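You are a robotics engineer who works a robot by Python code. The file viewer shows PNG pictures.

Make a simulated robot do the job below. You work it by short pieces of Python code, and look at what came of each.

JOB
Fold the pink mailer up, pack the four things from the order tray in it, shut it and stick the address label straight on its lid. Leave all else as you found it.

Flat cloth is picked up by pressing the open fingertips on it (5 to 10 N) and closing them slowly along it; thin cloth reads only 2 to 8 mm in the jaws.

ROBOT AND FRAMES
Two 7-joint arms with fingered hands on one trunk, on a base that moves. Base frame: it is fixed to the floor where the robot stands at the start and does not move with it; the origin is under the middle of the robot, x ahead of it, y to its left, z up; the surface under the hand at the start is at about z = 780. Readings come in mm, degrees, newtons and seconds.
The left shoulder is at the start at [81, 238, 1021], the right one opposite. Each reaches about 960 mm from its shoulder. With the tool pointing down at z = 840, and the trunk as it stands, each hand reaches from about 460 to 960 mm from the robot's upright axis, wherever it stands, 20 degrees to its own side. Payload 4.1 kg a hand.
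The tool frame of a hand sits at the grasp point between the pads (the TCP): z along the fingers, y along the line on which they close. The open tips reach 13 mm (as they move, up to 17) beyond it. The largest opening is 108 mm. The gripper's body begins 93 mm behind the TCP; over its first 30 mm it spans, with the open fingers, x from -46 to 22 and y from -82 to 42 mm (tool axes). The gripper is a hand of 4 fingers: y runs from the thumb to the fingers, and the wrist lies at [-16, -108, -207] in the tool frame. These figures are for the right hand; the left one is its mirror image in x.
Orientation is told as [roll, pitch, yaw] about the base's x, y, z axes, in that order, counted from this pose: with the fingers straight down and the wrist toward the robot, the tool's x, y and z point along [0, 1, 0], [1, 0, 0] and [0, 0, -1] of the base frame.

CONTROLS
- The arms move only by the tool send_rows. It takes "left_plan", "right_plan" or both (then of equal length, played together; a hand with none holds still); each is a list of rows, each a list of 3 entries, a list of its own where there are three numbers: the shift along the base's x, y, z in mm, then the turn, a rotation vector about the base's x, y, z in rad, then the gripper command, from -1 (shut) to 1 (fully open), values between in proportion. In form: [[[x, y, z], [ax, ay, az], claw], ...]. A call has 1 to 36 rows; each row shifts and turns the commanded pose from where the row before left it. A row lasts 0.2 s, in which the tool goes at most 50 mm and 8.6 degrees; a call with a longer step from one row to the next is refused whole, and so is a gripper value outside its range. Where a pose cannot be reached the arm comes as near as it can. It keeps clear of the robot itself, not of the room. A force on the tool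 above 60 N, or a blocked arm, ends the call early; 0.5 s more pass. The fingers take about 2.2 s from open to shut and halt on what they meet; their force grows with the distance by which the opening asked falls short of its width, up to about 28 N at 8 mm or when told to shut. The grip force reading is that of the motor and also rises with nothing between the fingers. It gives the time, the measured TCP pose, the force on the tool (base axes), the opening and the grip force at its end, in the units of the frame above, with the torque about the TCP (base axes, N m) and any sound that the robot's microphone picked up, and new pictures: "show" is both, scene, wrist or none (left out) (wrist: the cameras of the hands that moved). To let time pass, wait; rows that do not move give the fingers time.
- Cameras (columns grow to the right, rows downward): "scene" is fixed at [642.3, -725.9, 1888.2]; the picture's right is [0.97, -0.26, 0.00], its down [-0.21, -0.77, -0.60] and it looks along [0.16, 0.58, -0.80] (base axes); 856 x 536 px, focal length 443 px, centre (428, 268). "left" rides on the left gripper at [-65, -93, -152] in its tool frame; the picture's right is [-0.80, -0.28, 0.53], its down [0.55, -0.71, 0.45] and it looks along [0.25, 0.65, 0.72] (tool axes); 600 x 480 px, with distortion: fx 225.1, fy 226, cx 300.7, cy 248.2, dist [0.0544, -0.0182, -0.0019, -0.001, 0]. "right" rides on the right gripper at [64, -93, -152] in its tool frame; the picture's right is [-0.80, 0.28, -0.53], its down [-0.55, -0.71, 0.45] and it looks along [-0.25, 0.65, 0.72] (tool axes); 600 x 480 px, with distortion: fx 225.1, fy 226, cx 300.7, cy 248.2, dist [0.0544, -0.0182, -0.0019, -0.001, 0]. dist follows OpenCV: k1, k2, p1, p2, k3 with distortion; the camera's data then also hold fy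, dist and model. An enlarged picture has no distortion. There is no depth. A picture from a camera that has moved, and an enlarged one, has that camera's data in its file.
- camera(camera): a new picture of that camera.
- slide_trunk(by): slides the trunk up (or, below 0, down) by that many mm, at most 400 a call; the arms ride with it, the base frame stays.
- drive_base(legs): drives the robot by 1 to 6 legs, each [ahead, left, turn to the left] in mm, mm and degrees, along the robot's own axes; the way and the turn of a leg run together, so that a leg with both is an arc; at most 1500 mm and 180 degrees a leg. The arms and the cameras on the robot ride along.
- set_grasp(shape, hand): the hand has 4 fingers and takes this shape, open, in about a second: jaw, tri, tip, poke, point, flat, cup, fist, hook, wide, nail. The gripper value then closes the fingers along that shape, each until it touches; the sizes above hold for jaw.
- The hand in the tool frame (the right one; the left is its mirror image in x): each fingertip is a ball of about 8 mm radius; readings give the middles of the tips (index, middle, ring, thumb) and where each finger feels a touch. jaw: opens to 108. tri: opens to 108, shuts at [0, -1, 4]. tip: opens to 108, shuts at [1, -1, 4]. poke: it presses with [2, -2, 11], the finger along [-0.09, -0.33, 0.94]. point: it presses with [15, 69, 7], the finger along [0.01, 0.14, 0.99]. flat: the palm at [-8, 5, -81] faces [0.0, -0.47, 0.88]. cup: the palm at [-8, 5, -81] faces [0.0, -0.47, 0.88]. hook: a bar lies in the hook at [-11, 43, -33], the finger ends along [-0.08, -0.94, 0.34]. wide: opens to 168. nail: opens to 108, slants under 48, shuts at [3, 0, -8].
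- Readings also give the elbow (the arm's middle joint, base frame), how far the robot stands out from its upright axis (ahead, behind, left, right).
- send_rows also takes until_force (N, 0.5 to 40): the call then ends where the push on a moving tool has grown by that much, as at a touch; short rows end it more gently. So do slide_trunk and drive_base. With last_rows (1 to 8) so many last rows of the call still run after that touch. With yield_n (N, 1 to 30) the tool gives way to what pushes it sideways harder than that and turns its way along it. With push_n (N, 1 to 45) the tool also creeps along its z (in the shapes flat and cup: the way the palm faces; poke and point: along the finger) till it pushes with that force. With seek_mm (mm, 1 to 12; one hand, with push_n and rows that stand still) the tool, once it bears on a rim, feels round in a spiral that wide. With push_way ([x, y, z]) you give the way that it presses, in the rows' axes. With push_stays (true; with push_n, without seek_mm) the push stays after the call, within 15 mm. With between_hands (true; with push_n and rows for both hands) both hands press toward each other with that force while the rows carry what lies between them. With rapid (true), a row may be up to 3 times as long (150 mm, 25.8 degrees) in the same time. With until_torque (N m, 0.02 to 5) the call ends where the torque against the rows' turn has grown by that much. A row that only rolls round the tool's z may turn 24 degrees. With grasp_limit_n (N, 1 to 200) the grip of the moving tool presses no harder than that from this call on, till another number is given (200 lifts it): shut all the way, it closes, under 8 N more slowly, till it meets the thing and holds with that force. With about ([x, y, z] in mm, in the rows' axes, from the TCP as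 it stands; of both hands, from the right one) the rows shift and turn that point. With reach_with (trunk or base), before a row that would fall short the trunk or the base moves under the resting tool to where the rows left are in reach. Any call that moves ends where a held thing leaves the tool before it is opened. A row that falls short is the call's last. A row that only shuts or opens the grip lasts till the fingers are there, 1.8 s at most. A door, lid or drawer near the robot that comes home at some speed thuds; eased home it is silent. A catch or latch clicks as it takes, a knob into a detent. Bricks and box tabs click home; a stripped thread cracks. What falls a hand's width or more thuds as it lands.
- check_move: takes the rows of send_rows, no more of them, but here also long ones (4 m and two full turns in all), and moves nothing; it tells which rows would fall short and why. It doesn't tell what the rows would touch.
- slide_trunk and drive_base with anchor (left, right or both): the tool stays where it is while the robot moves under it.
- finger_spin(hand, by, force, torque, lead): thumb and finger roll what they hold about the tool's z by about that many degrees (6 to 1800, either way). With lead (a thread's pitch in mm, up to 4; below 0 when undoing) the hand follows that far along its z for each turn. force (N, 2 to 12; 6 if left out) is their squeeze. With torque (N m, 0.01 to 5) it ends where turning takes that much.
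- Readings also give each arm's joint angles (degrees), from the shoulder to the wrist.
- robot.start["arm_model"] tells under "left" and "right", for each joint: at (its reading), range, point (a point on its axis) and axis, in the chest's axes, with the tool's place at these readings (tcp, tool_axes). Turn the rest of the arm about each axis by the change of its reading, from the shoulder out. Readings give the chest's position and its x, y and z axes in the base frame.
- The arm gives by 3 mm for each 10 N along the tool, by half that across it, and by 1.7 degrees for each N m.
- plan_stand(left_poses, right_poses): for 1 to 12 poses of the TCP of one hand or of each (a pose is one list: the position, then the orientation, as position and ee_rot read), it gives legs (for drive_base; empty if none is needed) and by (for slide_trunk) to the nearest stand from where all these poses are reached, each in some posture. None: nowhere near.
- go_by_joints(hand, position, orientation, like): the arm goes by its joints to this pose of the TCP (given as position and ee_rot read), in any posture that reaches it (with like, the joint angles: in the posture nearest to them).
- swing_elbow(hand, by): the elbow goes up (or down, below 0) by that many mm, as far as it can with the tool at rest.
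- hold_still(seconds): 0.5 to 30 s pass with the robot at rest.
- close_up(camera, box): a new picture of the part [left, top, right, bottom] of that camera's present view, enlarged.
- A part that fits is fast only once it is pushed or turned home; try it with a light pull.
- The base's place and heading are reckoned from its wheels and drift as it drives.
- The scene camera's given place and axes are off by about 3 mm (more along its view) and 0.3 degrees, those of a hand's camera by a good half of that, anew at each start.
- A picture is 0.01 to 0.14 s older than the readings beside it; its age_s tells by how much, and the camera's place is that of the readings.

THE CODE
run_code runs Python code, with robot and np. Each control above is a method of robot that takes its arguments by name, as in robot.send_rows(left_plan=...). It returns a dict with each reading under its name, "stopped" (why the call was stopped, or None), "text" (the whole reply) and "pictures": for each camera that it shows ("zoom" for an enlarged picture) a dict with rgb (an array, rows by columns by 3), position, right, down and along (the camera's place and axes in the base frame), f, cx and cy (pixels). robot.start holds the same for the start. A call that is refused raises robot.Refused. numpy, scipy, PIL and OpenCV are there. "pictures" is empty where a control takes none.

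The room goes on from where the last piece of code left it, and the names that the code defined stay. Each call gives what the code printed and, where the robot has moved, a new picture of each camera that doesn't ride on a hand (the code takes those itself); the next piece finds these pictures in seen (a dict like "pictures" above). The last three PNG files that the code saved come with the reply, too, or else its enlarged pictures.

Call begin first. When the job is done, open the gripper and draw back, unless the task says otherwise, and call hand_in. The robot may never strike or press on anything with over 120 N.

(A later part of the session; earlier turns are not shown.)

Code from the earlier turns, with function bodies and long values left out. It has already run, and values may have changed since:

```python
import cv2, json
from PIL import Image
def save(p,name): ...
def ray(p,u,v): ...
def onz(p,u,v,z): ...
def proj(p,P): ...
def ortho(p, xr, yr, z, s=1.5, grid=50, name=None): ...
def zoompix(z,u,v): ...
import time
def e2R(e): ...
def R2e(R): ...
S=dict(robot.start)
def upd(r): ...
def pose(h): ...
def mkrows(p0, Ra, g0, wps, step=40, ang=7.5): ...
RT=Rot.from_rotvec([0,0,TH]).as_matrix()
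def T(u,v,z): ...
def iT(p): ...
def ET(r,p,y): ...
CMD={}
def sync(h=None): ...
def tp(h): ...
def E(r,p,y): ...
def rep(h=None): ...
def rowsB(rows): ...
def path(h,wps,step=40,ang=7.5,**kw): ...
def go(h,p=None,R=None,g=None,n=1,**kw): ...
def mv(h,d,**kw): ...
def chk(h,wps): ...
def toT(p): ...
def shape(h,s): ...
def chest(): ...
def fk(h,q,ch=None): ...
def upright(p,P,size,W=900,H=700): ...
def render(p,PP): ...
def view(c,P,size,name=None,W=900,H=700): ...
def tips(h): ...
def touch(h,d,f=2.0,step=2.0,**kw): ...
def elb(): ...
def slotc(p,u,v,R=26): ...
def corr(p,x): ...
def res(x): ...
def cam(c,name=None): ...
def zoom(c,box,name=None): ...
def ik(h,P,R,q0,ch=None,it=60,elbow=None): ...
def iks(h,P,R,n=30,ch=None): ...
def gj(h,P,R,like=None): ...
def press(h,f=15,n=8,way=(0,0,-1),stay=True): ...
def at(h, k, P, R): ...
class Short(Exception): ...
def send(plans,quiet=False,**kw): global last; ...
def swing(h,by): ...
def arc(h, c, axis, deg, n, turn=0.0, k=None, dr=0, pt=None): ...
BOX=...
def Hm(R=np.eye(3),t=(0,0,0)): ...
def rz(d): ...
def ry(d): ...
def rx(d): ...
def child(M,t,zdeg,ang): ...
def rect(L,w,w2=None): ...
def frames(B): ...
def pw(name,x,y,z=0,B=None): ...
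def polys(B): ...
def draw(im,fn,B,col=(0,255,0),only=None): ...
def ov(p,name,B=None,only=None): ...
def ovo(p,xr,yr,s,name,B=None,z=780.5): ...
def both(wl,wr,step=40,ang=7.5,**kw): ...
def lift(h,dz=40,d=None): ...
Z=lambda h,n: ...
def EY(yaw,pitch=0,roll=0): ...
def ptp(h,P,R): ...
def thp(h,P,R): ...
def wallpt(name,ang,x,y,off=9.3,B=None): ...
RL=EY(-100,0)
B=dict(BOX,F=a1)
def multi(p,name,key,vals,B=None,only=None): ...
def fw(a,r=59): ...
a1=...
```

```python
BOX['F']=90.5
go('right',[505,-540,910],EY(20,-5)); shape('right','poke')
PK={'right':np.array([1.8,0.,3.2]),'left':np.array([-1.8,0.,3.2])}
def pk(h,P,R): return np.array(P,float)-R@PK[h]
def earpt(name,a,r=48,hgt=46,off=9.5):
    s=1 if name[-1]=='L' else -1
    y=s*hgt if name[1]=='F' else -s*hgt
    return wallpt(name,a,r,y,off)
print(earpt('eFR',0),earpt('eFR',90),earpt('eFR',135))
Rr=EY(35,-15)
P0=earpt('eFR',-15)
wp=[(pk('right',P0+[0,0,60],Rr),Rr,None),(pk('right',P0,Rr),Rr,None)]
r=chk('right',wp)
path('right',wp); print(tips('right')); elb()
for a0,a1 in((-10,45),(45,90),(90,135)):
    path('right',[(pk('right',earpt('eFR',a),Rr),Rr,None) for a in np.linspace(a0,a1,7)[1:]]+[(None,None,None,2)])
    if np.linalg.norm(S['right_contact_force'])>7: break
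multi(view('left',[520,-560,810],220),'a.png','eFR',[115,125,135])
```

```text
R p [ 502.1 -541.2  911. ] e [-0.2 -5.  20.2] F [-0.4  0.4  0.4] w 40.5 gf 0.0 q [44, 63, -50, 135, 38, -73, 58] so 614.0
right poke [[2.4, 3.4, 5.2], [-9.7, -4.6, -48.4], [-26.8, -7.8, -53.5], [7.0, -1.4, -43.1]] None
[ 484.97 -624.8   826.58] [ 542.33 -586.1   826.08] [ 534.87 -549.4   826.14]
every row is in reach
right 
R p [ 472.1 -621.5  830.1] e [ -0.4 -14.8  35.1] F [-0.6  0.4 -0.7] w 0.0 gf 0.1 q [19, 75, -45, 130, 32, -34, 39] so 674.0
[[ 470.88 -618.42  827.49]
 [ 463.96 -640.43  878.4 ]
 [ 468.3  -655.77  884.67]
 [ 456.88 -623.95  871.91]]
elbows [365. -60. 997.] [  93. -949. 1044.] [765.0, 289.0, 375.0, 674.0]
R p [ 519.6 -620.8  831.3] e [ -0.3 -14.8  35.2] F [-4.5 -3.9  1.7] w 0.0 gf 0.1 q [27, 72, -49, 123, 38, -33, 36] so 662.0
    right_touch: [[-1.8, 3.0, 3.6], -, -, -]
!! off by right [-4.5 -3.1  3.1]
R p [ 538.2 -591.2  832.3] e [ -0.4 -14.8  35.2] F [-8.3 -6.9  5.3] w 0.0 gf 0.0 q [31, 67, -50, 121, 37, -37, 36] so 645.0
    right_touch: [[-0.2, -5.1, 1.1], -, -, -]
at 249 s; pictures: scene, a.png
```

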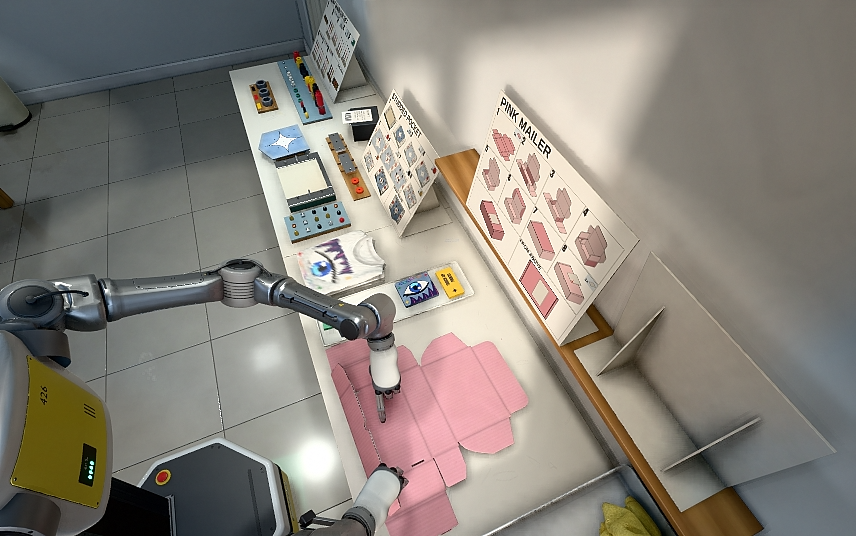

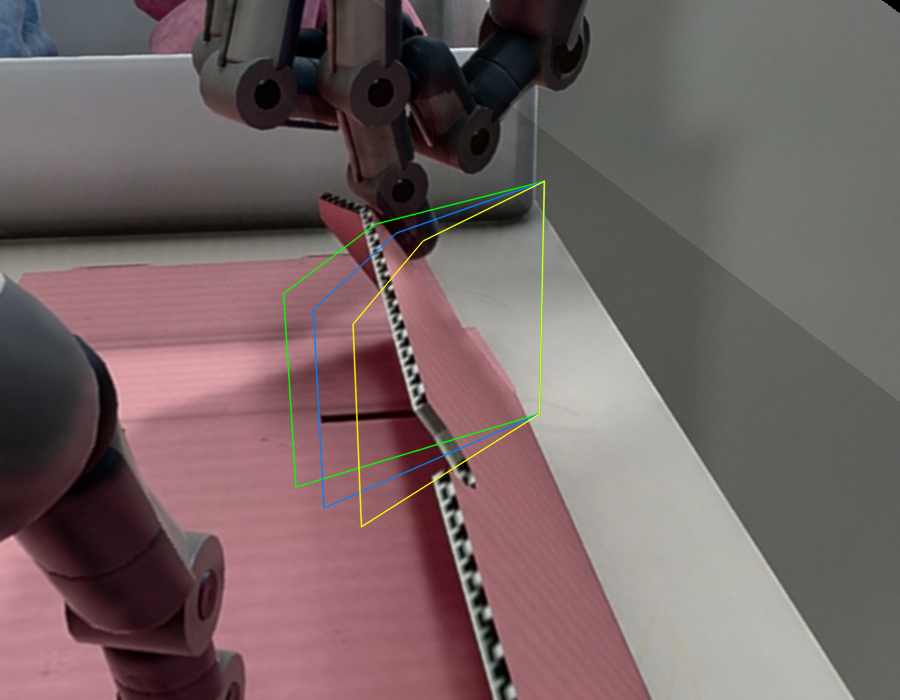

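```python
path('right',[(pk('right',earpt('eFR',a),Rr),Rr,None) for a in (70,45,20,0,-15)]+[(pk('right',earpt('eFR',-15)+[10,20,70],Rr),Rr,None,3)])
go('right',[560,-620,900],EY(15,0))
ovo(cam('right'),(400,950),(-760,-200),1.6,'a.png'); ov(view('left',[520,-540,810],280),'b.png')
```

```text
R p [ 481.5 -602.6  904.4] e [ -0.3 -14.8  35.2] F [ 0.6 -0.4 -0.9] w 0.0 gf 0.0 q [28, 79, -44, 135, 40, -40, 42] so 672.0
R p [ 561.5 -620.2  901.7] e [ 0.   0.  15.5] F [-0.1  0.   0.3] w 0.0 gf 0.0 q [47, 68, -51, 122, 50, -66, 50] so 628.0
at 253 s; pictures: scene, a.png, b.png
```

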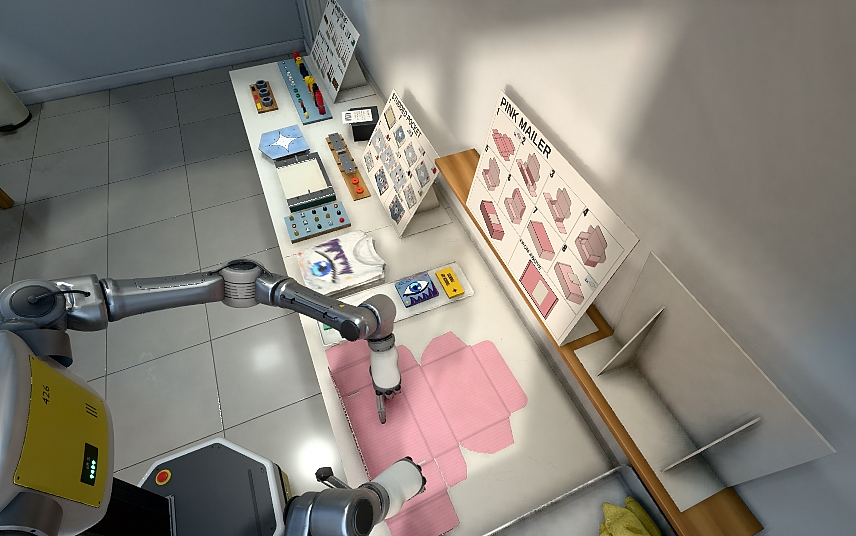

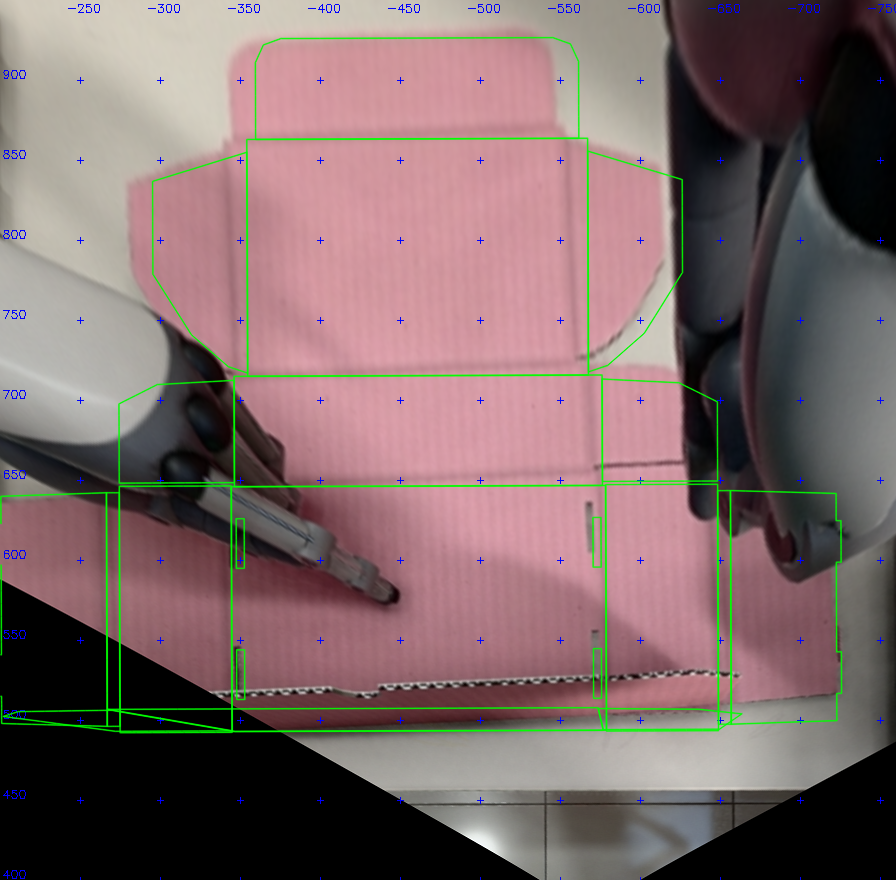

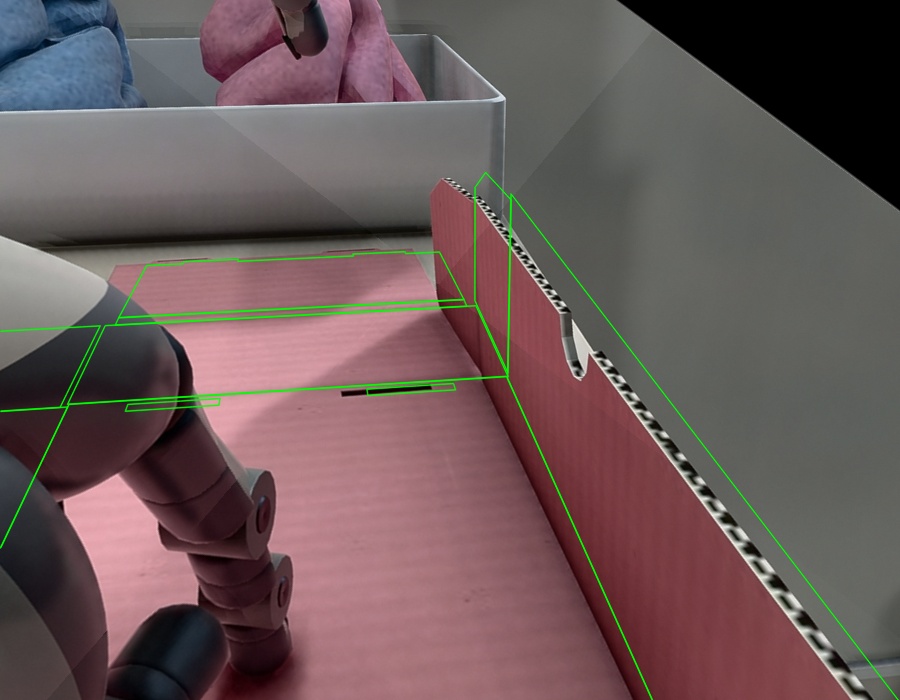

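```python
from scipy.optimize import minimize
def pinkmask(p):
    im=cv2.GaussianBlur(p['rgb'].astype(np.float32),(0,0),0.7)
    a=(im[...,0]-im[...,1])/(im[...,0]+15)
    return np.clip((a-0.10)/0.10,0,1)*(im[...,0]>60)
def mmask(p,B,ss=3):
    h,w=p['rgb'].shape[:2]; m=np.zeros((h*ss,w*ss),np.uint8)
    for k,P in polys(B).items():
        if k.startswith('slot'): continue
        Q=np.concatenate([np.linspace(P[i],P[(i+1)%len(P)],5)[:-1] for i in range(len(P))])
        uv=proj(p,Q); uv=uv[np.isfinite(uv).all(1)]
        if len(uv)>2: cv2.fillPoly(m,[(((uv+0.5)*ss-0.5)*8).astype(np.int32)],255,8,3)
    return cv2.resize(m,(w,h),interpolation=cv2.INTER_AREA).astype(np.float32)/255
def fit(ps,keys=('u','v','yaw'),lam=0.5,apply=True,step=None):
    pm=[pinkmask(p)*cv2.dilate(mmask(p,BOX),np.ones((41,41))) for p in ps]
    def cost(x):
        B=dict(BOX,**dict(zip(keys,x))); c=0
        for p,k in zip(ps,pm):
            m=mmask(p,B,2); c+=(k*(1-m)).sum()+lam*(m*(1-k)).sum()
        return c
    x0=np.array([BOX[k] for k in keys],float)
    st=[step or {'u':4,'v':4,'yaw':1.5}.get(k,8) for k in keys]
    r=minimize(cost,x0,method='Nelder-Mead',options=dict(initial_simplex=np.vstack([x0,x0+np.diag(st)]),xatol=0.15,fatol=2,maxfev=90*len(keys)))
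    out={k:round(float(v),1) for k,v in zip(keys,r.x)}; print('fit',out)
    if apply: BOX.update(out)
    return out
BOX.update(u=575,v=-460,yaw=2.2,F=93)
t=time.time(); pr=cam('right'); pl=cam('left'); fit([pr],apply=False); fit([pl],apply=False); fit([pr,pl]); print(time.time()-t)
shape('right','point')
def earwp(h,name,a,yaw,r=52,hgt=14,pitch=-8,dz=0):
    Ri=EY(yaw,pitch); return (ptp(h,earpt(name,a,r,hgt,8.7)+[0,0,dz],Ri),Ri,None)
yw=lambda a:20+max(a,0)/135*65
wp=[earwp('right','eFR',-14,20,dz=85),earwp('right','eFR',-14,20)]+[earwp('right','eFR',a,yw(a)) for a in (0,45,90,135)]
r=chk('right',wp)
```

```text
fit {'u': 573.9, 'v': -459.4, 'yaw': 2.7}
fit {'u': 574.9, 'v': -460.7, 'yaw': 2.0}
fit {'u': 575.1, 'v': -460.8, 'yaw': 2.2}
7.0968663692474365
right point [[15.0, 69.9, -1.7], [-9.9, -8.1, -60.0], [-26.7, -11.0, -61.1], [12.7, 46.5, -22.1]] None
every row is in reach
right
at 255 s; pictures: scene
```

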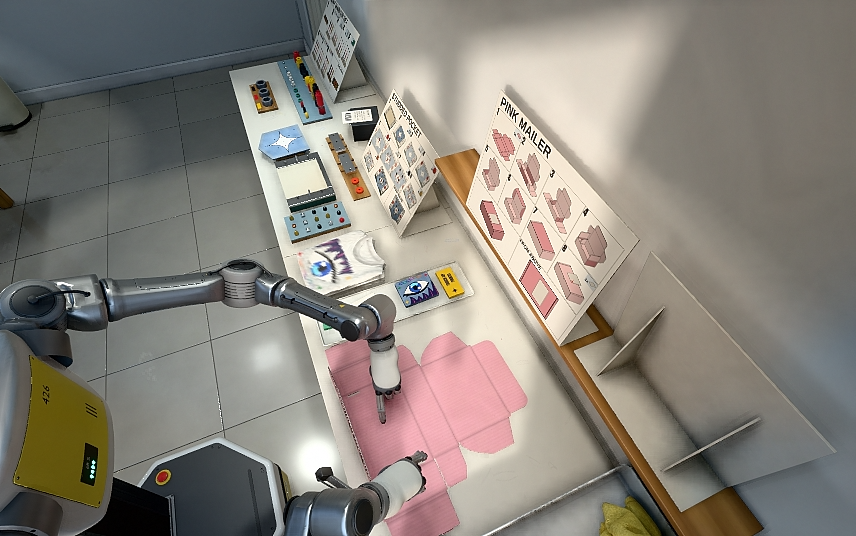

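```python
path('right',[earwp('right','eFR',-14,20,dz=95)]); path('right',[earwp('right','eFR',-14,20)],step=25); print(tips('right')); elb()
for a0,a1 in((-14,30),(30,60),(60,95),(95,135)):
    path('right',[earwp('right','eFR',a,yw(a)) for a in np.linspace(a0,a1,7)[1:]]+[(None,None,None,2)])
    if np.linalg.norm(S['right_contact_force'])>6: break
multi(view('left',[520,-560,810],220),'a.png','eFR',[a1-20,a1-10,a1])
```

```text
R p [ 428.2 -664.5  880.2] e [-0.3 -8.  20.2] F [-0.4  0.3 -0.3] w 103.6 gf 0.0 q [17, 87, -41, 141, 30, -46, 60] so 688.0
R p [ 427.7 -663.5  788.3] e [-0.3 -8.  20.2] F [-0.5 -0.1 -0.3] w 103.6 gf 0.0 q [11, 76, -46, 133, 17, -43, 58] so 681.0
[[ 484.62 -626.96  797.51]
 [ 415.75 -679.13  848.84]
 [ 419.02 -694.95  853.63]
 [ 452.09 -642.82  823.06]]
elbows [361. -63. 992.] [  62. -954. 1044.] [765.0, 289.0, 375.0, 681.0]
R p [ 475.5 -678.1  785.6] e [-0.2 -7.7 34.4] F [ 0.3  0.1 -0.2] w 103.6 gf 0.2 q [26, 80, -57, 123, 38, -27, 36] so 676.0
    right_touch: [[10.8, 74.5, 5.9], -, -, -]
R p [ 512.7 -671.2  786.2] e [-0.1 -8.1 49. ] F [-1.  -0.7 -0.7] w 0.1 gf 0.0 q [50, 81, -77, 115, 76, -18, -1] so 667.0
    right_touch: [[20.2, 74.3, 6.1], -, -, -]
R p [ 543.  -648.7  784.1] e [-0.2 -8.1 66. ] F [ 0.5 -1.7  0. ] w 0.1 gf 0.0 q [55, 73, -72, 102, 114, -33, -46] so 638.0
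    right_touch: [[19.1, 73.9, 5.7], -, -, -]
R p [ 553.7 -614.4  784.9] e [-0.2 -8.3 85.3] F [ 0.9 -0.5  0.4] w 103.6 gf 0.0 q [56, 64, -66, 91, 122, -52, -66] so 599.0
    right_touch: [[19.9, 74.5, 5.3], -, -, -]
at 266 s; pictures: scene, a.png
```

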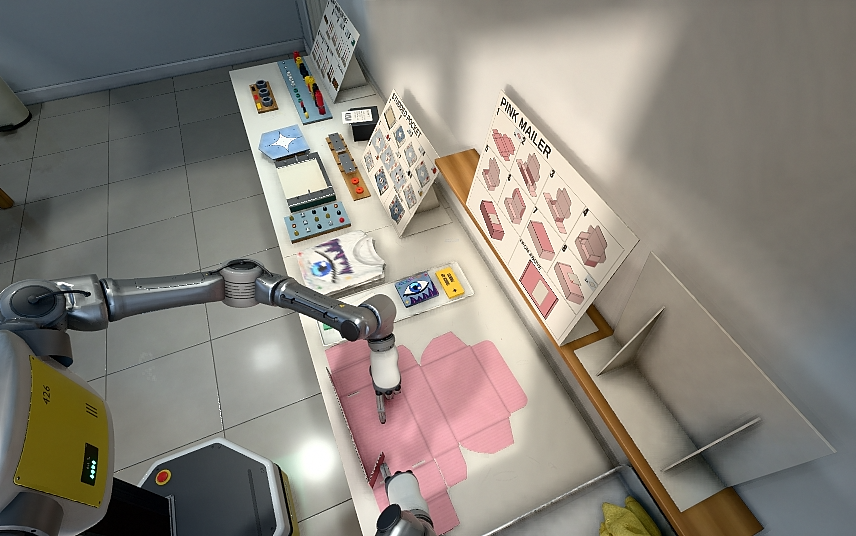

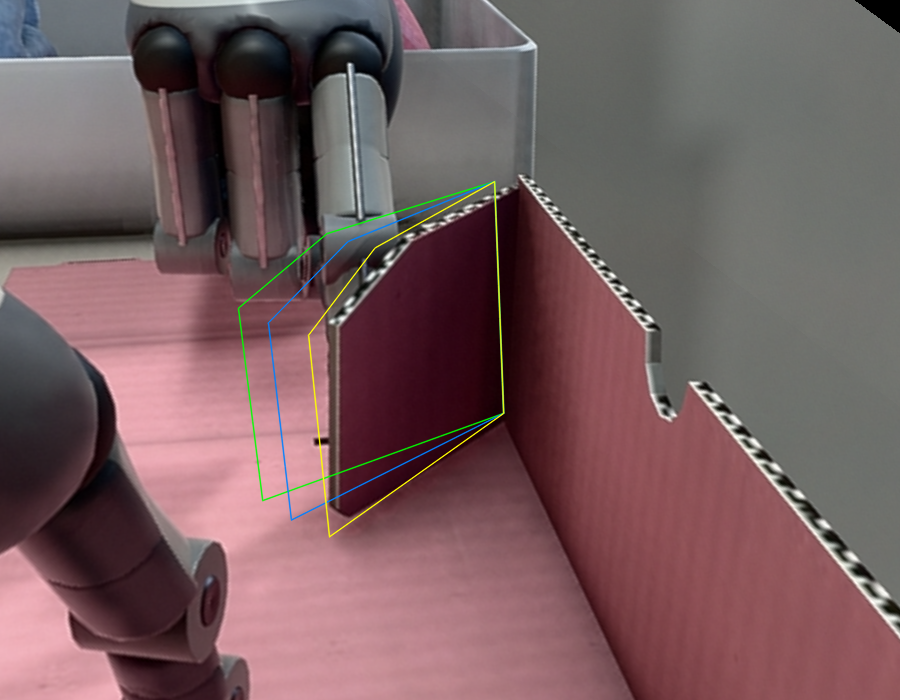

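```python
path('right',[earwp('right','eFR',a,yw(a)) for a in (120,100,85,72)]+[earwp('right','eFR',72,55,dz=100)])
multi(view('left',[520,-560,810],220),'a.png','eFR',[80,90,100]); multi(view('right',[530,-570,810],200),'b.png','eFR',[80,90,100])
```

```text
R p [ 523.5 -663.   886.7] e [-0.1 -8.1 55. ] F [-0.1  0.9 -0.4] w 103.6 gf 0.0 q [66, 86, -79, 117, 104, -27, -20] so 665.0
at 268 s; pictures: scene, a.png, b.png
```

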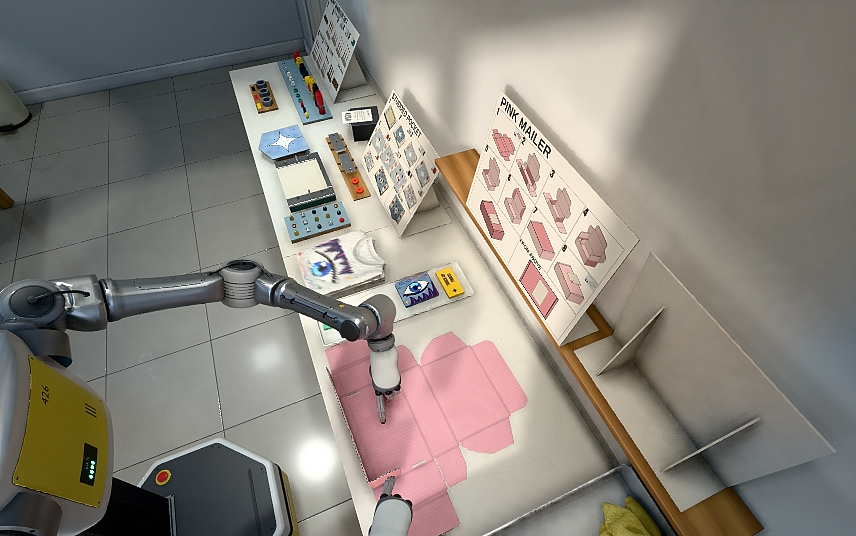

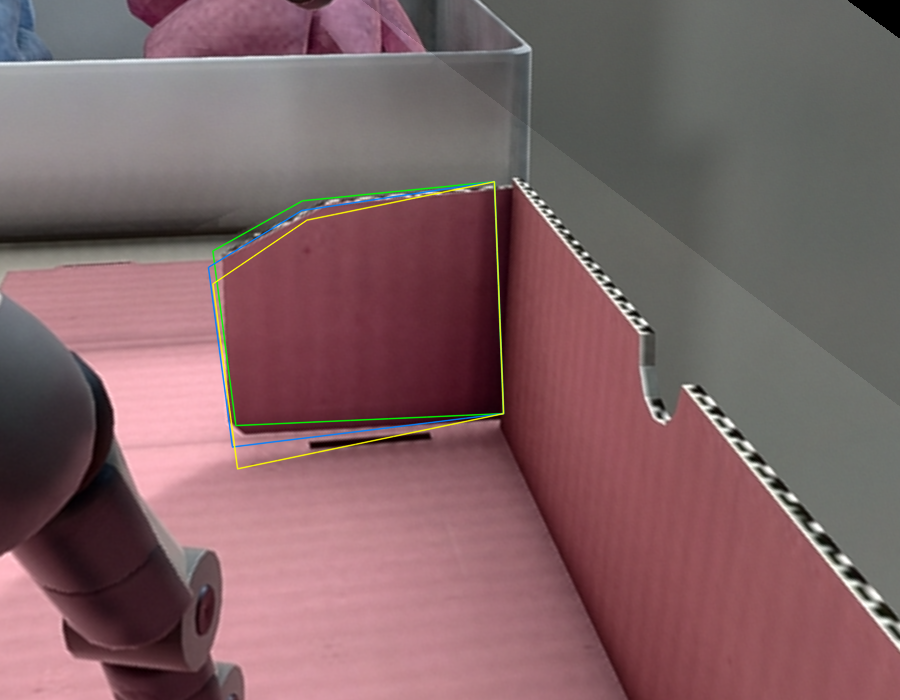

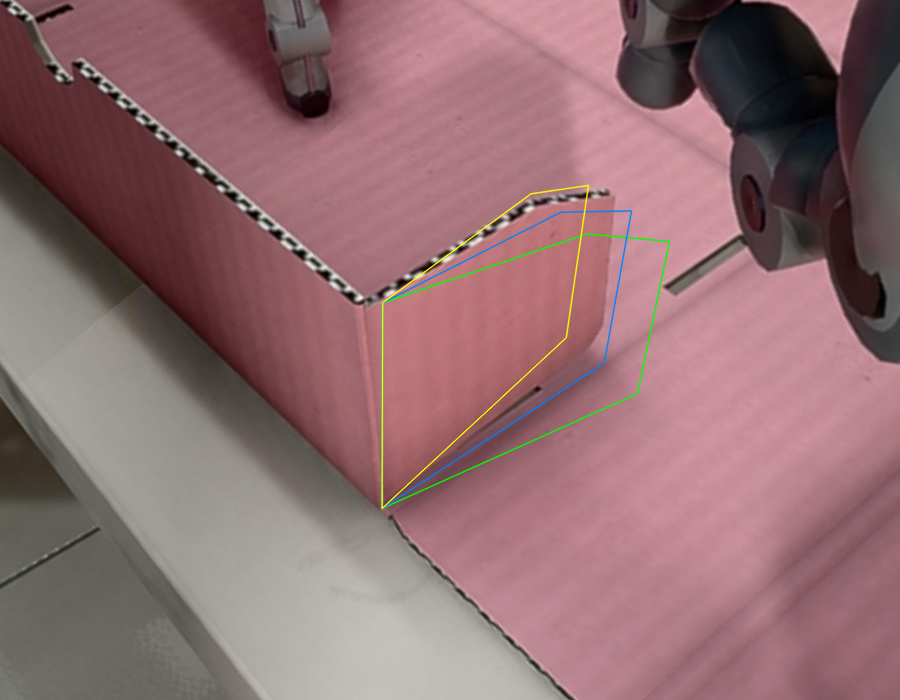

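```python
BOX.update(F=89,eFR=90)
lift('left',120); go('left',[520,-400,930],E(0,0,-20)); shape('left','jaw')
go('right',[560,-680,930],E(0,0,35)); shape('right','flat')
r=upd(robot.drive_base(legs=[[55,15,0]])); r=upd(robot.slide_trunk(by=-30)); sync(); print(S['robot x, y, heading']); rep(); elb()
print(S['right_fingertips'])
pr=cam('right'); pl=cam('left'); fit([pr,pl]); ov(pl,'a.png'); ov(pr,'b.png')
```

```text
!! off by left [ 0.8  1.3 -6.7]
L p [ 605.  -374.7  898.6] e [   0.     0.2 -100.1] F [-0.6  0.8  0.4] w 0.0 gf 0.1 q [67, 26, -46, 79, 91, -80, -42] so 665.0
L p [ 520.2 -401.   930.2] e [  0.2  -0.3 -20. ] F [0.3 0.4 0. ] w 0.0 gf 0.1 q [59, 23, -54, 117, 33, -99, 64] so 665.0
left jaw [[-9.2, 61.3, 3.8], [10.4, 51.8, 3.8], [28.4, 55.0, 2.1], [6.9, -57.1, 3.1]] None
R p [ 559.6 -678.1  932.1] e [-0.1 -0.1 35.4] F [-0.6  0.3  0.5] w 103.6 gf 0.1 q [73, 84, -82, 117, 80, -38, 19] so 656.0
right flat [[11.4, 101.0, -25.2], [-11.9, 105.4, -11.6], [-35.4, 95.7, -18.0], [13.7, 52.2, -28.9]] None
[33.9, -335.2, 7.5]
L p [ 573.8 -387.   900.6] e [  0.3  -0.4 -20.2] F [-0.6  0.4  0.4] w 104.1 gf 0.1 q [59, 23, -54, 118, 33, -99, 63] so 656.0
R p [ 614.5 -662.9  901.7] e [-0.1 -0.2 35.4] F [-0.7 -0.   0.4] w 103.6 gf 0.1 q [73, 84, -82, 117, 80, -38, 20] so 656.0
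elbows [412. -34. 958.] [ 244. -915. 1189.] [747.0, 289.0, 374.0, 656.0]
[[12.5, 104.0, -26.4], [-11.8, 113.3, -20.9], [-35.0, 102.1, -21.9], [14.3, 54.7, -30.1]]
fit {'u': 574.9, 'v': -460.3, 'yaw': 2.5}
at 279 s; pictures: scene, a.png, b.png
```

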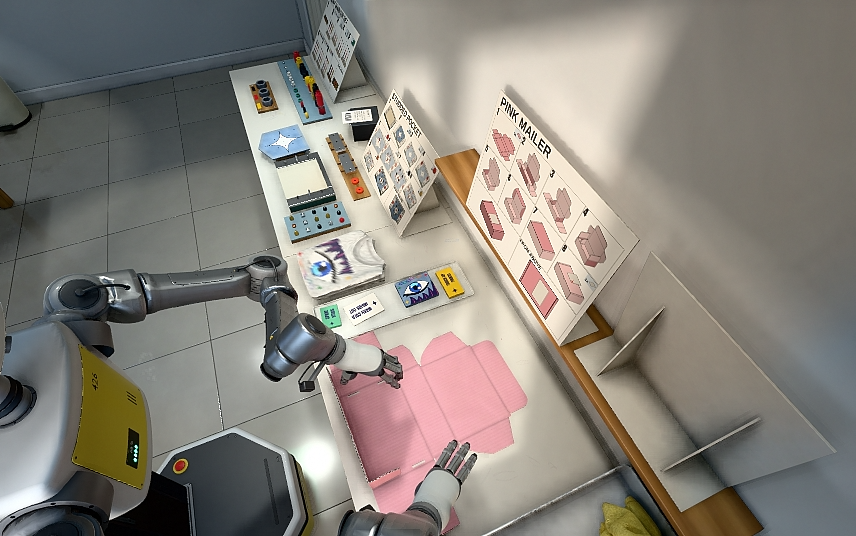

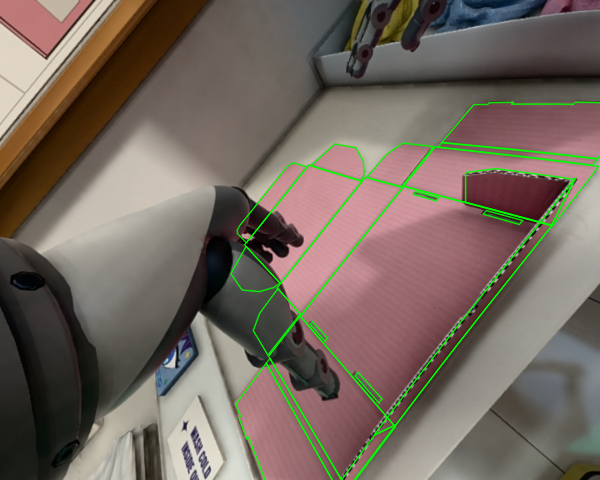

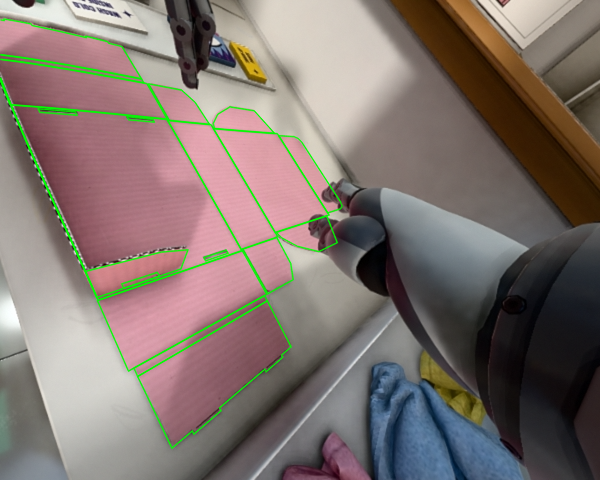

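```python
def pinchF(h,b=0,zz=44):
    P=pw('F',zz,-b); R=E(0,0,BOX['yaw']); return P,R
P,R=pinchF('left',4)
wp=[(P+[0,0,70],R,-0.2),(P,R,None)]
chk('left',wp)
path('left',wp[:1]); path('left',wp[1:],step=20); elb()
go('left',g=-1,n=5,grasp_limit_n=20); send({'left':Z('left',3)})
print(S['left_fingertips'])
view('right',P,200,'a.png');
```

```text
every row is in reach
left 
L p [ 499.8 -461.3  894.3] e [-0.1 -0.   2.5] F [ 0.2 -0.1 -0.1] w 48.5 gf 0.2 q [70, 13, -69, 118, 36, -116, 104] so 657.0
L p [ 499.6 -459.1  825.5] e [-0.1  0.1  2.5] F [ 0.3  0.1 -0.5] w 43.1 gf 0.0 q [74, 16, -83, 116, 38, -104, 113] so 656.0
elbows [ 443. -106. 1024.] [ 246. -912. 1188.] [747.0, 289.0, 315.0, 656.0]
L p [ 499.6 -459.3  825.5] e [-0.1  0.1  2.5] F [-0.3 -0.5 -0.7] w 6.8 gf 13.1 q [74, 16, -83, 116, 37, -104, 113] so 657.0
    left_touch: [-, [9.7, -1.2, 5.1], -, -]
L p [ 499.5 -459.5  825.4] e [0.  0.1 2.3] F [ 0.3 -1.  -1.2] w 3.6 gf 20.2 q [74, 16, -83, 116, 37, -104, 113] so 657.0
    left_touch: [[-7.8, 0.3, 2.5], [10.3, 0.8, 3.7], [28.5, 0.5, -0.3], [-0.9, -1.6, 1.9]]
[[-8.1, 5.8, 2.6], [10.1, 5.7, 3.4], [28.0, 5.7, -0.4], [-0.9, -7.6, 2.5]]
at 286 s; pictures: scene, a.png
```

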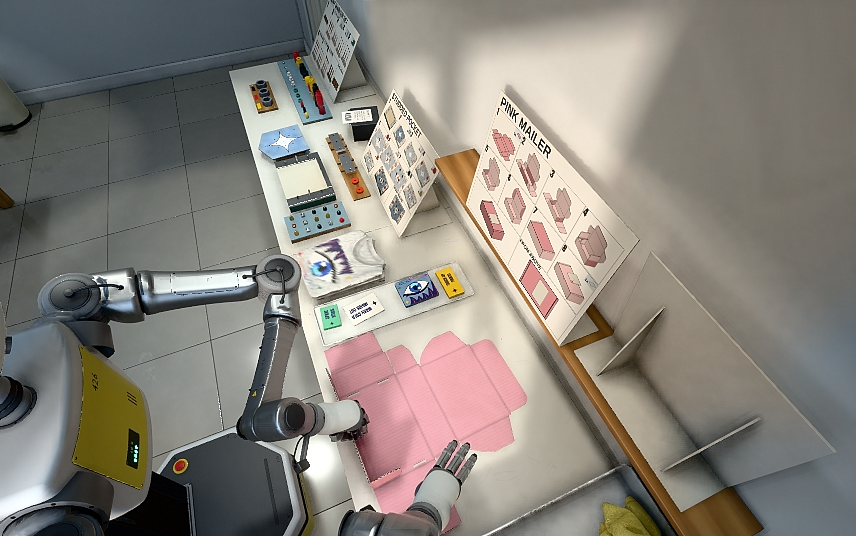

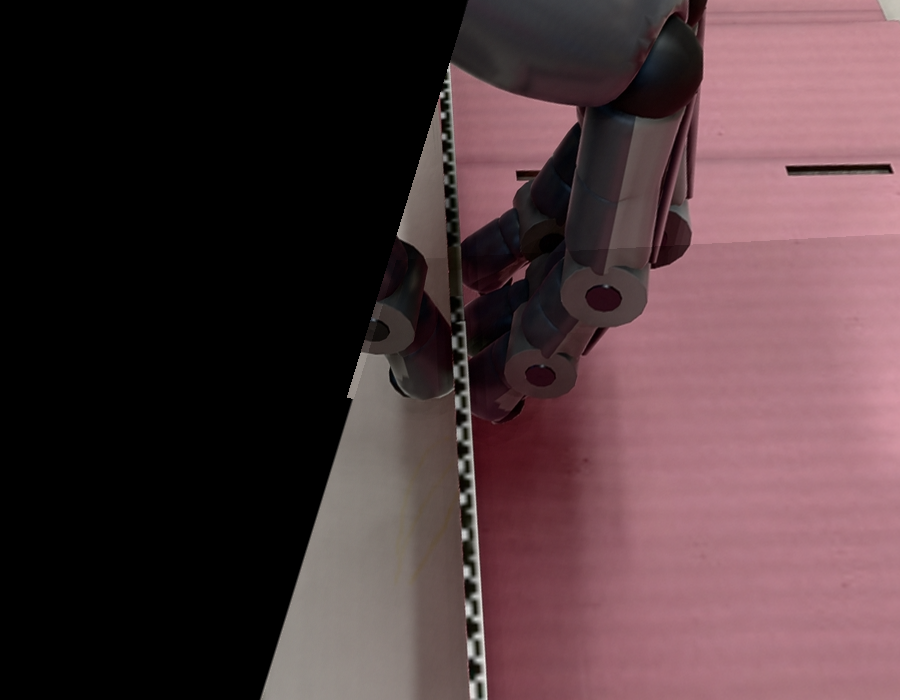

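```python
p0,R0_=CMD['left']
wp=arc('left',[931,0,779],[0,1,0],11.5,8,0.45)
wp=[(p+np.array([0,-1.5*(i+1)/8,0]),rz(-2.4*(i+1)/8)@R,None) for i,(p,R,_) in enumerate(wp)]
r=chk('left',wp)
if 'every row' in r['text']:
    path('left',wp+[(None,None,None,3)])
    go('right',[650,-720,870],E(0,0,55))
    cam('left','a.png'); cam('right','b.png')
```

```text
every row is in reach
left 
L p [ 516.4 -459.6  908.6] e [0.3 5.3 0.1] F [ 0.4  0.2 -1.4] w 3.6 gf 19.6 q [85, 21, -77, 116, 55, -99, 110] so 657.0
    left_touch: [[-8.7, 1.5, 2.6], [8.8, 0.1, 2.5], [28.0, -0.6, -0.3], [-0.2, -1.6, 1.8]]
R p [ 651.9 -719.8  870.6] e [ 0.  -0.1 54.9] F [-0.1 -0.6 -0.5] w 103.6 gf 0.1 q [69, 78, -75, 94, 115, -46, -35] so 639.0
at 291 s; pictures: scene, a.png, b.png
```

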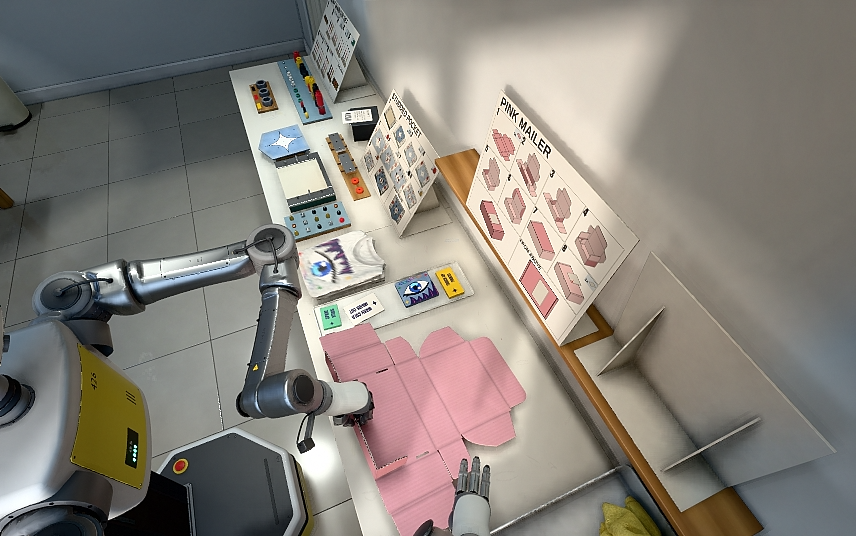

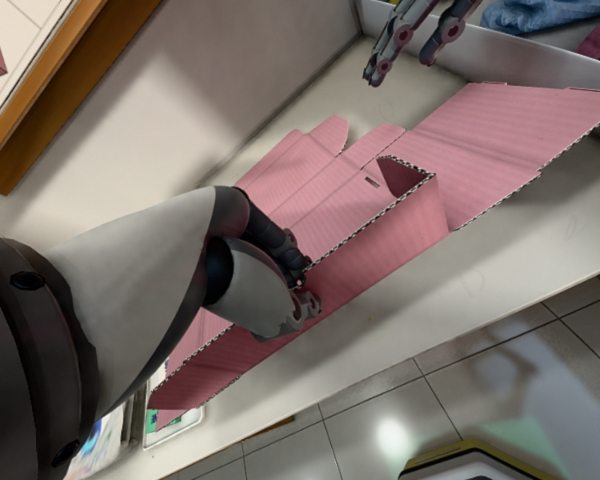

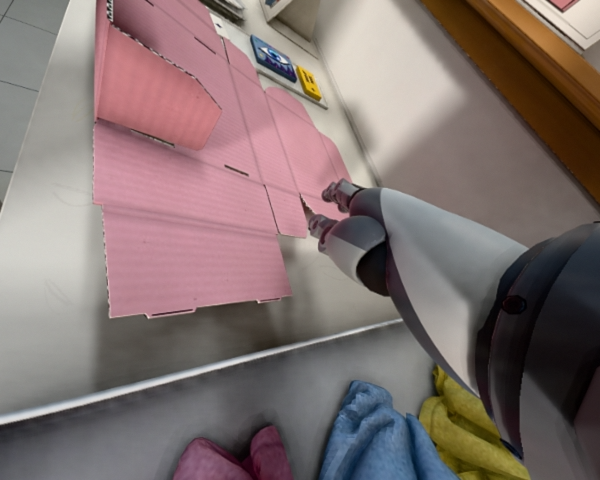

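```python
BOX.update(u=580,v=-463,yaw=0,z=848,tilt=-13,F=82,B=3,lid=2)
ps=[cam('left'),cam('right'),zoom('scene',[300,300,560,536])]
fit(ps,('u','v','yaw','z','tilt','B','lid'),step=3)
ov(ps[0],'a.png'); ov(ps[1],'b.png')
print(polys(BOX)['dR'],polys(BOX)['eBR'],polys(BOX)['iR'][[0,1]],polys(BOX)['tuck'][3])
```

```text
fit {'u': 582.8, 'v': -459.8, 'yaw': 4.4, 'z': 848.6, 'tilt': -12.6, 'B': 3.2, 'lid': -0.5}
[[ 735.25 -554.88  820.3 ]
 [ 740.09 -566.55  819.61]
 [ 761.5  -587.97  816.17]
 [ 800.67 -609.03  809.64]
 [ 857.64 -604.64  799.67]
 [ 870.79 -544.46  796.57]] [[ 668.52 -568.54  831.5 ]
 [ 674.04 -640.33  831.5 ]
 [ 722.73 -636.59  823.42]
 [ 732.7  -611.75  821.46]
 [ 731.47 -563.7   821.05]] [[ 526.73 -659.69  864.52]
 [ 533.74 -725.35  864.09]] [ 938.88 -517.65  784.37]
at 291 s; pictures: a.png, b.png
```

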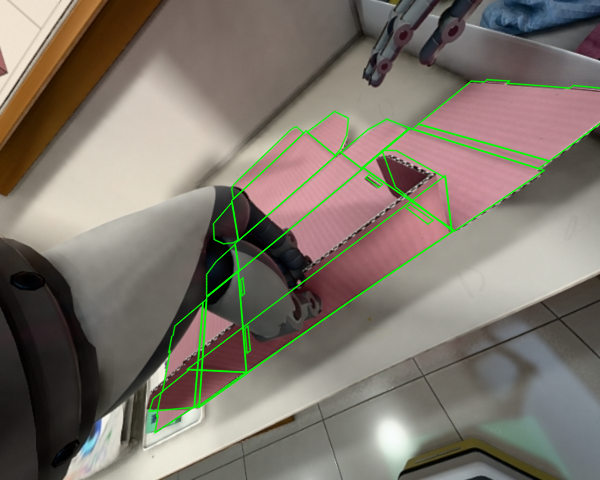

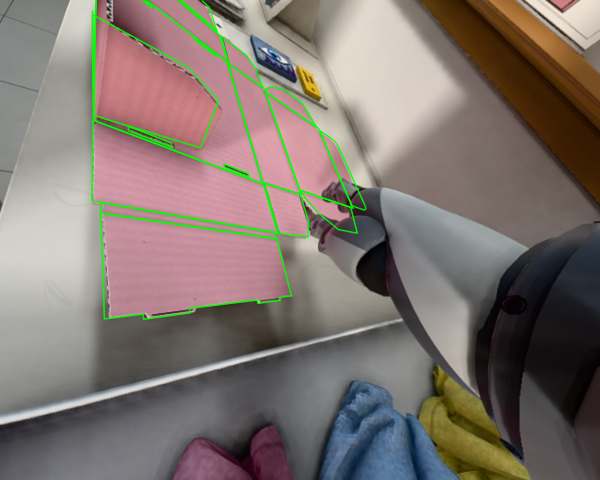

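```python
wp=arc('left',[935,0,779],[0,1,0],6,5,0.8)
r=chk('left',wp); path('left',wp+[(None,None,None,3)])
FT={'right':np.array([-11.8,113.3,-21.]),'left':np.array([11.8,113.3,-21.])}
def ftp(h,P,R): return np.array(P,float)-R@FT[h]
Rr=EY(80,0)
go('right',ftp('right',[790,-650,860],Rr),Rr); elb()
BOX.update(u=596,z=885,tilt=-18.6)
ps=[cam('left'),cam('right'),zoom('scene',[300,300,560,536])]
fit(ps,('u','v','yaw','z','tilt','B'),step=3); print(polys(BOX)['dR'],polys(BOX)['eBR'])
va=view('left',[760,-720,850],320); ov(va,'a.png'); ov(ps[1],'b.png'); ov(ps[2],'c.png')
```

```text
every row is in reach
left 
L p [ 531.1 -458.9  953.9] e [0.2 9.9 0. ] F [-0.7 -0.1  0.5] w 4.6 gf 19.7 q [88, 22, -71, 112, 63, -99, 104] so 639.0
    left_touch: [[-8.5, 1.7, 2.4], [10.5, -0.1, 2.4], [26.1, -0.1, -1.5], [0.0, -1.7, 2.0]]
>> ['right hand out of reach, approached as far as the arm can: row 4 (row 4: the arm is stretched; short by 15.0 mm and 3.0 degrees)']
L p [ 531.3 -459.2  953.7] e [ 0.2  9.8 -0.1] F [-0.6 -0.  -0.2] w 4.8 gf 20.2 q [88, 22, -72, 112, 64, -99, 104] so 583.0
R p [ 750.1 -756.7  843.1] e [ 0.1 -0.3 76.6] F [-0.3 -0.7 -0.4] w 103.6 gf 0.0 q [74, 44, -59, 24, 118, -85, -86] so 583.0
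Traceback (most recent call last):
  File "code49", line 6, in <module>
    go('right',ftp('right',[790,-650,860],Rr),Rr); elb()
    ~~^^^^^^^^^^^^^^^^^^^^^^^^^^^^^^^^^^^^^^^^^^^
  File "code10", line 42, in go
    def go(h,p=None,R=None,g=None,n=1,**kw): return path(h,[(p,R,g,n)],**kw)
                                                    ~~~~^^^^^^^^^^^^^^^^^^^^
  File "code10", line 41, in path
    p,R=CMD[h]; return send({h:mkrows(p,R,grip[h],wps,step,ang)},**kw)
                       ~~~~^^^^^^^^^^^^^^^^^^^^^^^^^^^^^^^^^^^^^^^^^^^
  File "code21", line 24, in send
    rep(); raise Short(r['stopped'] or 'short')
           ^^^^^^^^^^^^^^^^^^^^^^^^^^^^^^^^^^^^
Short: short
at 295 s; pictures: scene
```

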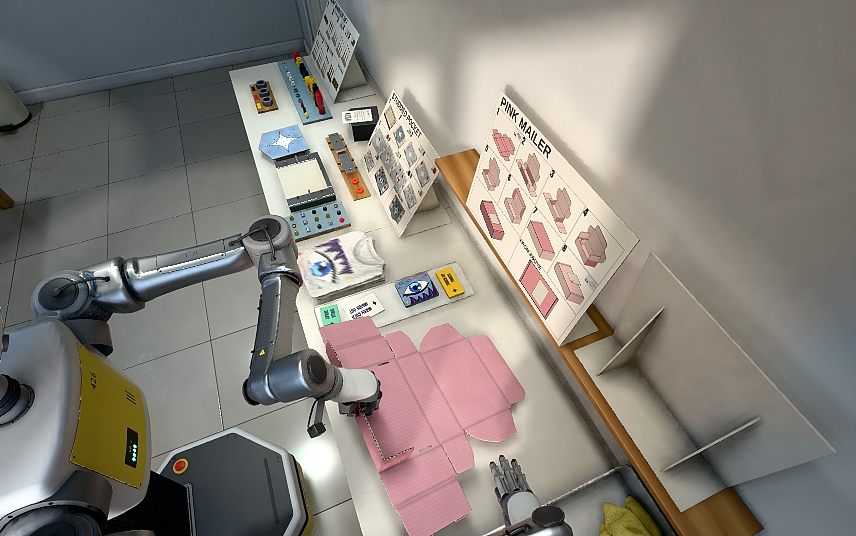

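```python
Rr=EY(72,0)
go('right',ftp('right',[765,-650,865],Rr),Rr); elb()
r=chk('left',[(CMD['left'][0]+[-32,0,0],None,None)])
mv('left',[-32,0,0],step=6)
BOX.update(u=564,z=885,tilt=-18.6,yaw=3)
ps=[cam('left'),cam('right'),zoom('scene',[300,300,560,536])]
fit(ps,('u','v','yaw','z','tilt','B'),step=3); print(polys(BOX)['dR'],polys(BOX)['eBR'])
va=view('left',[740,-720,850],320); ov(va,'a.png'); ov(ps[1],'b.png'); ov(ps[2],'c.png')
```

```text
!! off by right [-6.2 -0.4  0.2]
R p [ 712.6 -754.5  844.2] e [-0.2  0.2 72.2] F [-0.1  0.4 -0.2] w 103.6 gf 0.1 q [70, 62, -68, 59, 125, -69, -70] so 572.0
elbows [ 466. -101. 1140.] [ 352. -835. 1119.] [805.0, 289.0, 317.0, 572.0]
every row is in reach
left 
L p [ 499.9 -458.8  952.7] e [ 0.4 10.2  0.1] F [-0.5 -0.4 -0.3] w 3.6 gf 19.9 q [92, 23, -73, 116, 68, -98, 110] so 571.0
    left_touch: [[-8.3, 1.0, 3.0], [9.2, -0.9, 2.4], [26.4, -2.1, -1.1], [-1.1, -2.7, 2.6]]
fit {'u': 560.6, 'v': -458.4, 'yaw': 5.5, 'z': 882.3, 'tilt': -18.0, 'B': 2.9}
[[ 711.46 -550.87  840.15]
 [ 716.44 -562.44  839.07]
 [ 737.82 -583.49  833.69]
 [ 776.55 -603.87  823.47]
 [ 832.16 -598.52  807.88]
 [ 843.76 -538.13  803.04]] [[ 646.45 -565.67  858.01]
 [ 653.35 -637.33  858.01]
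 [ 700.92 -632.75  845.11]
 [ 710.15 -607.75  841.99]
 [ 707.95 -559.74  841.34]]
at 298 s; pictures: scene, a.png, b.png, c.png
```

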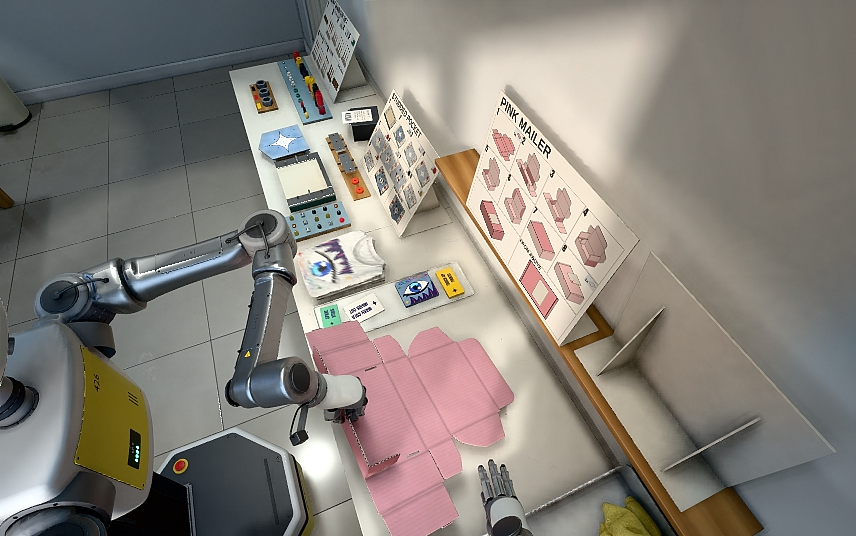

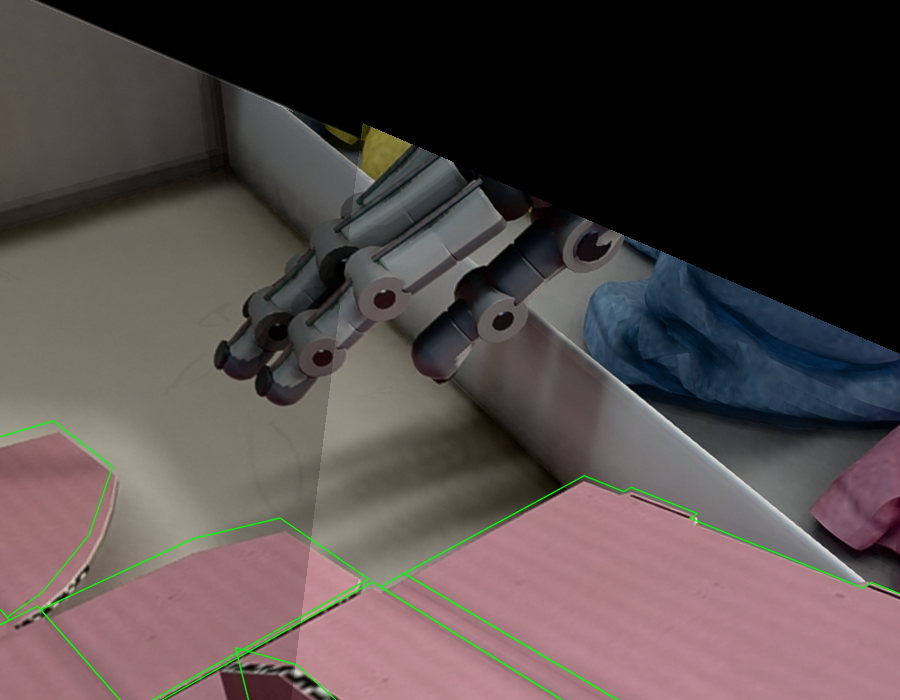

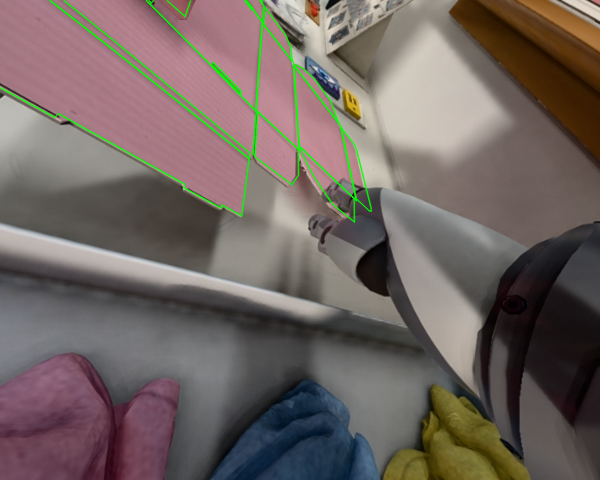

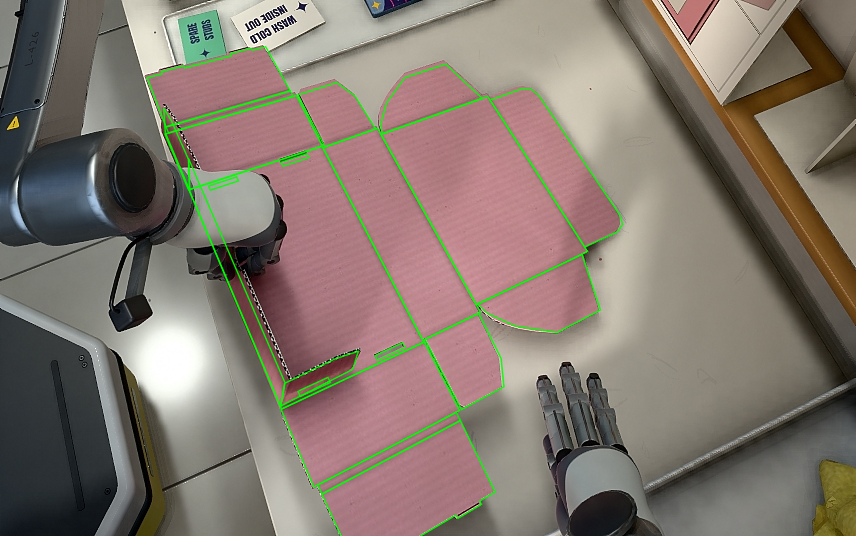

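```python
sync('right')
wp=[(ftp('right',P,Rr),Rr,None) for P in ([762,-622,812],[762,-606,793],[760,-574,791])]
r=path('right',wp,step=5,until_force=4); print(tips('right'))
if not r['stopped']:
    p,R=CMD['left']; go('left',p+[0,-2,0],rz(-4.5)@R,n=6)
    cam('right','a.png'); view('left',[740,-620,820],260,'b.png'); rep('right')
```

```text
R p [ 714.4 -677.7  770.6] e [ 0.1  0.2 71.8] F [-0.5 -0.5 -0.5] w 103.6 gf 0.0 q [66, 57, -71, 66, 121, -58, -63] so 550.0
[[ 735.11 -574.95  796.66]
 [ 761.08 -573.72  791.08]
 [ 779.63 -591.61  792.08]
 [ 718.01 -621.21  800.53]]
L p [ 500.6 -462.9  954.3] e [ 0.4 10.2 -4.2] F [ 0.2  0.3 -0.3] w 3.6 gf 19.9 q [92, 24, -74, 117, 67, -96, 106] so 550.0
    left_touch: [[-10.1, 1.2, 1.3], [7.6, -0.8, 3.2], -, [-0.6, -2.6, 1.9]]
R p [ 714.5 -678.   770.6] e [ 0.1  0.1 71.8] F [-0.1 -0.8 -0.2] w 103.6 gf 0.1 q [66, 57, -71, 66, 121, -58, -63] so 550.0
at 306 s; pictures: scene, a.png, b.png
```

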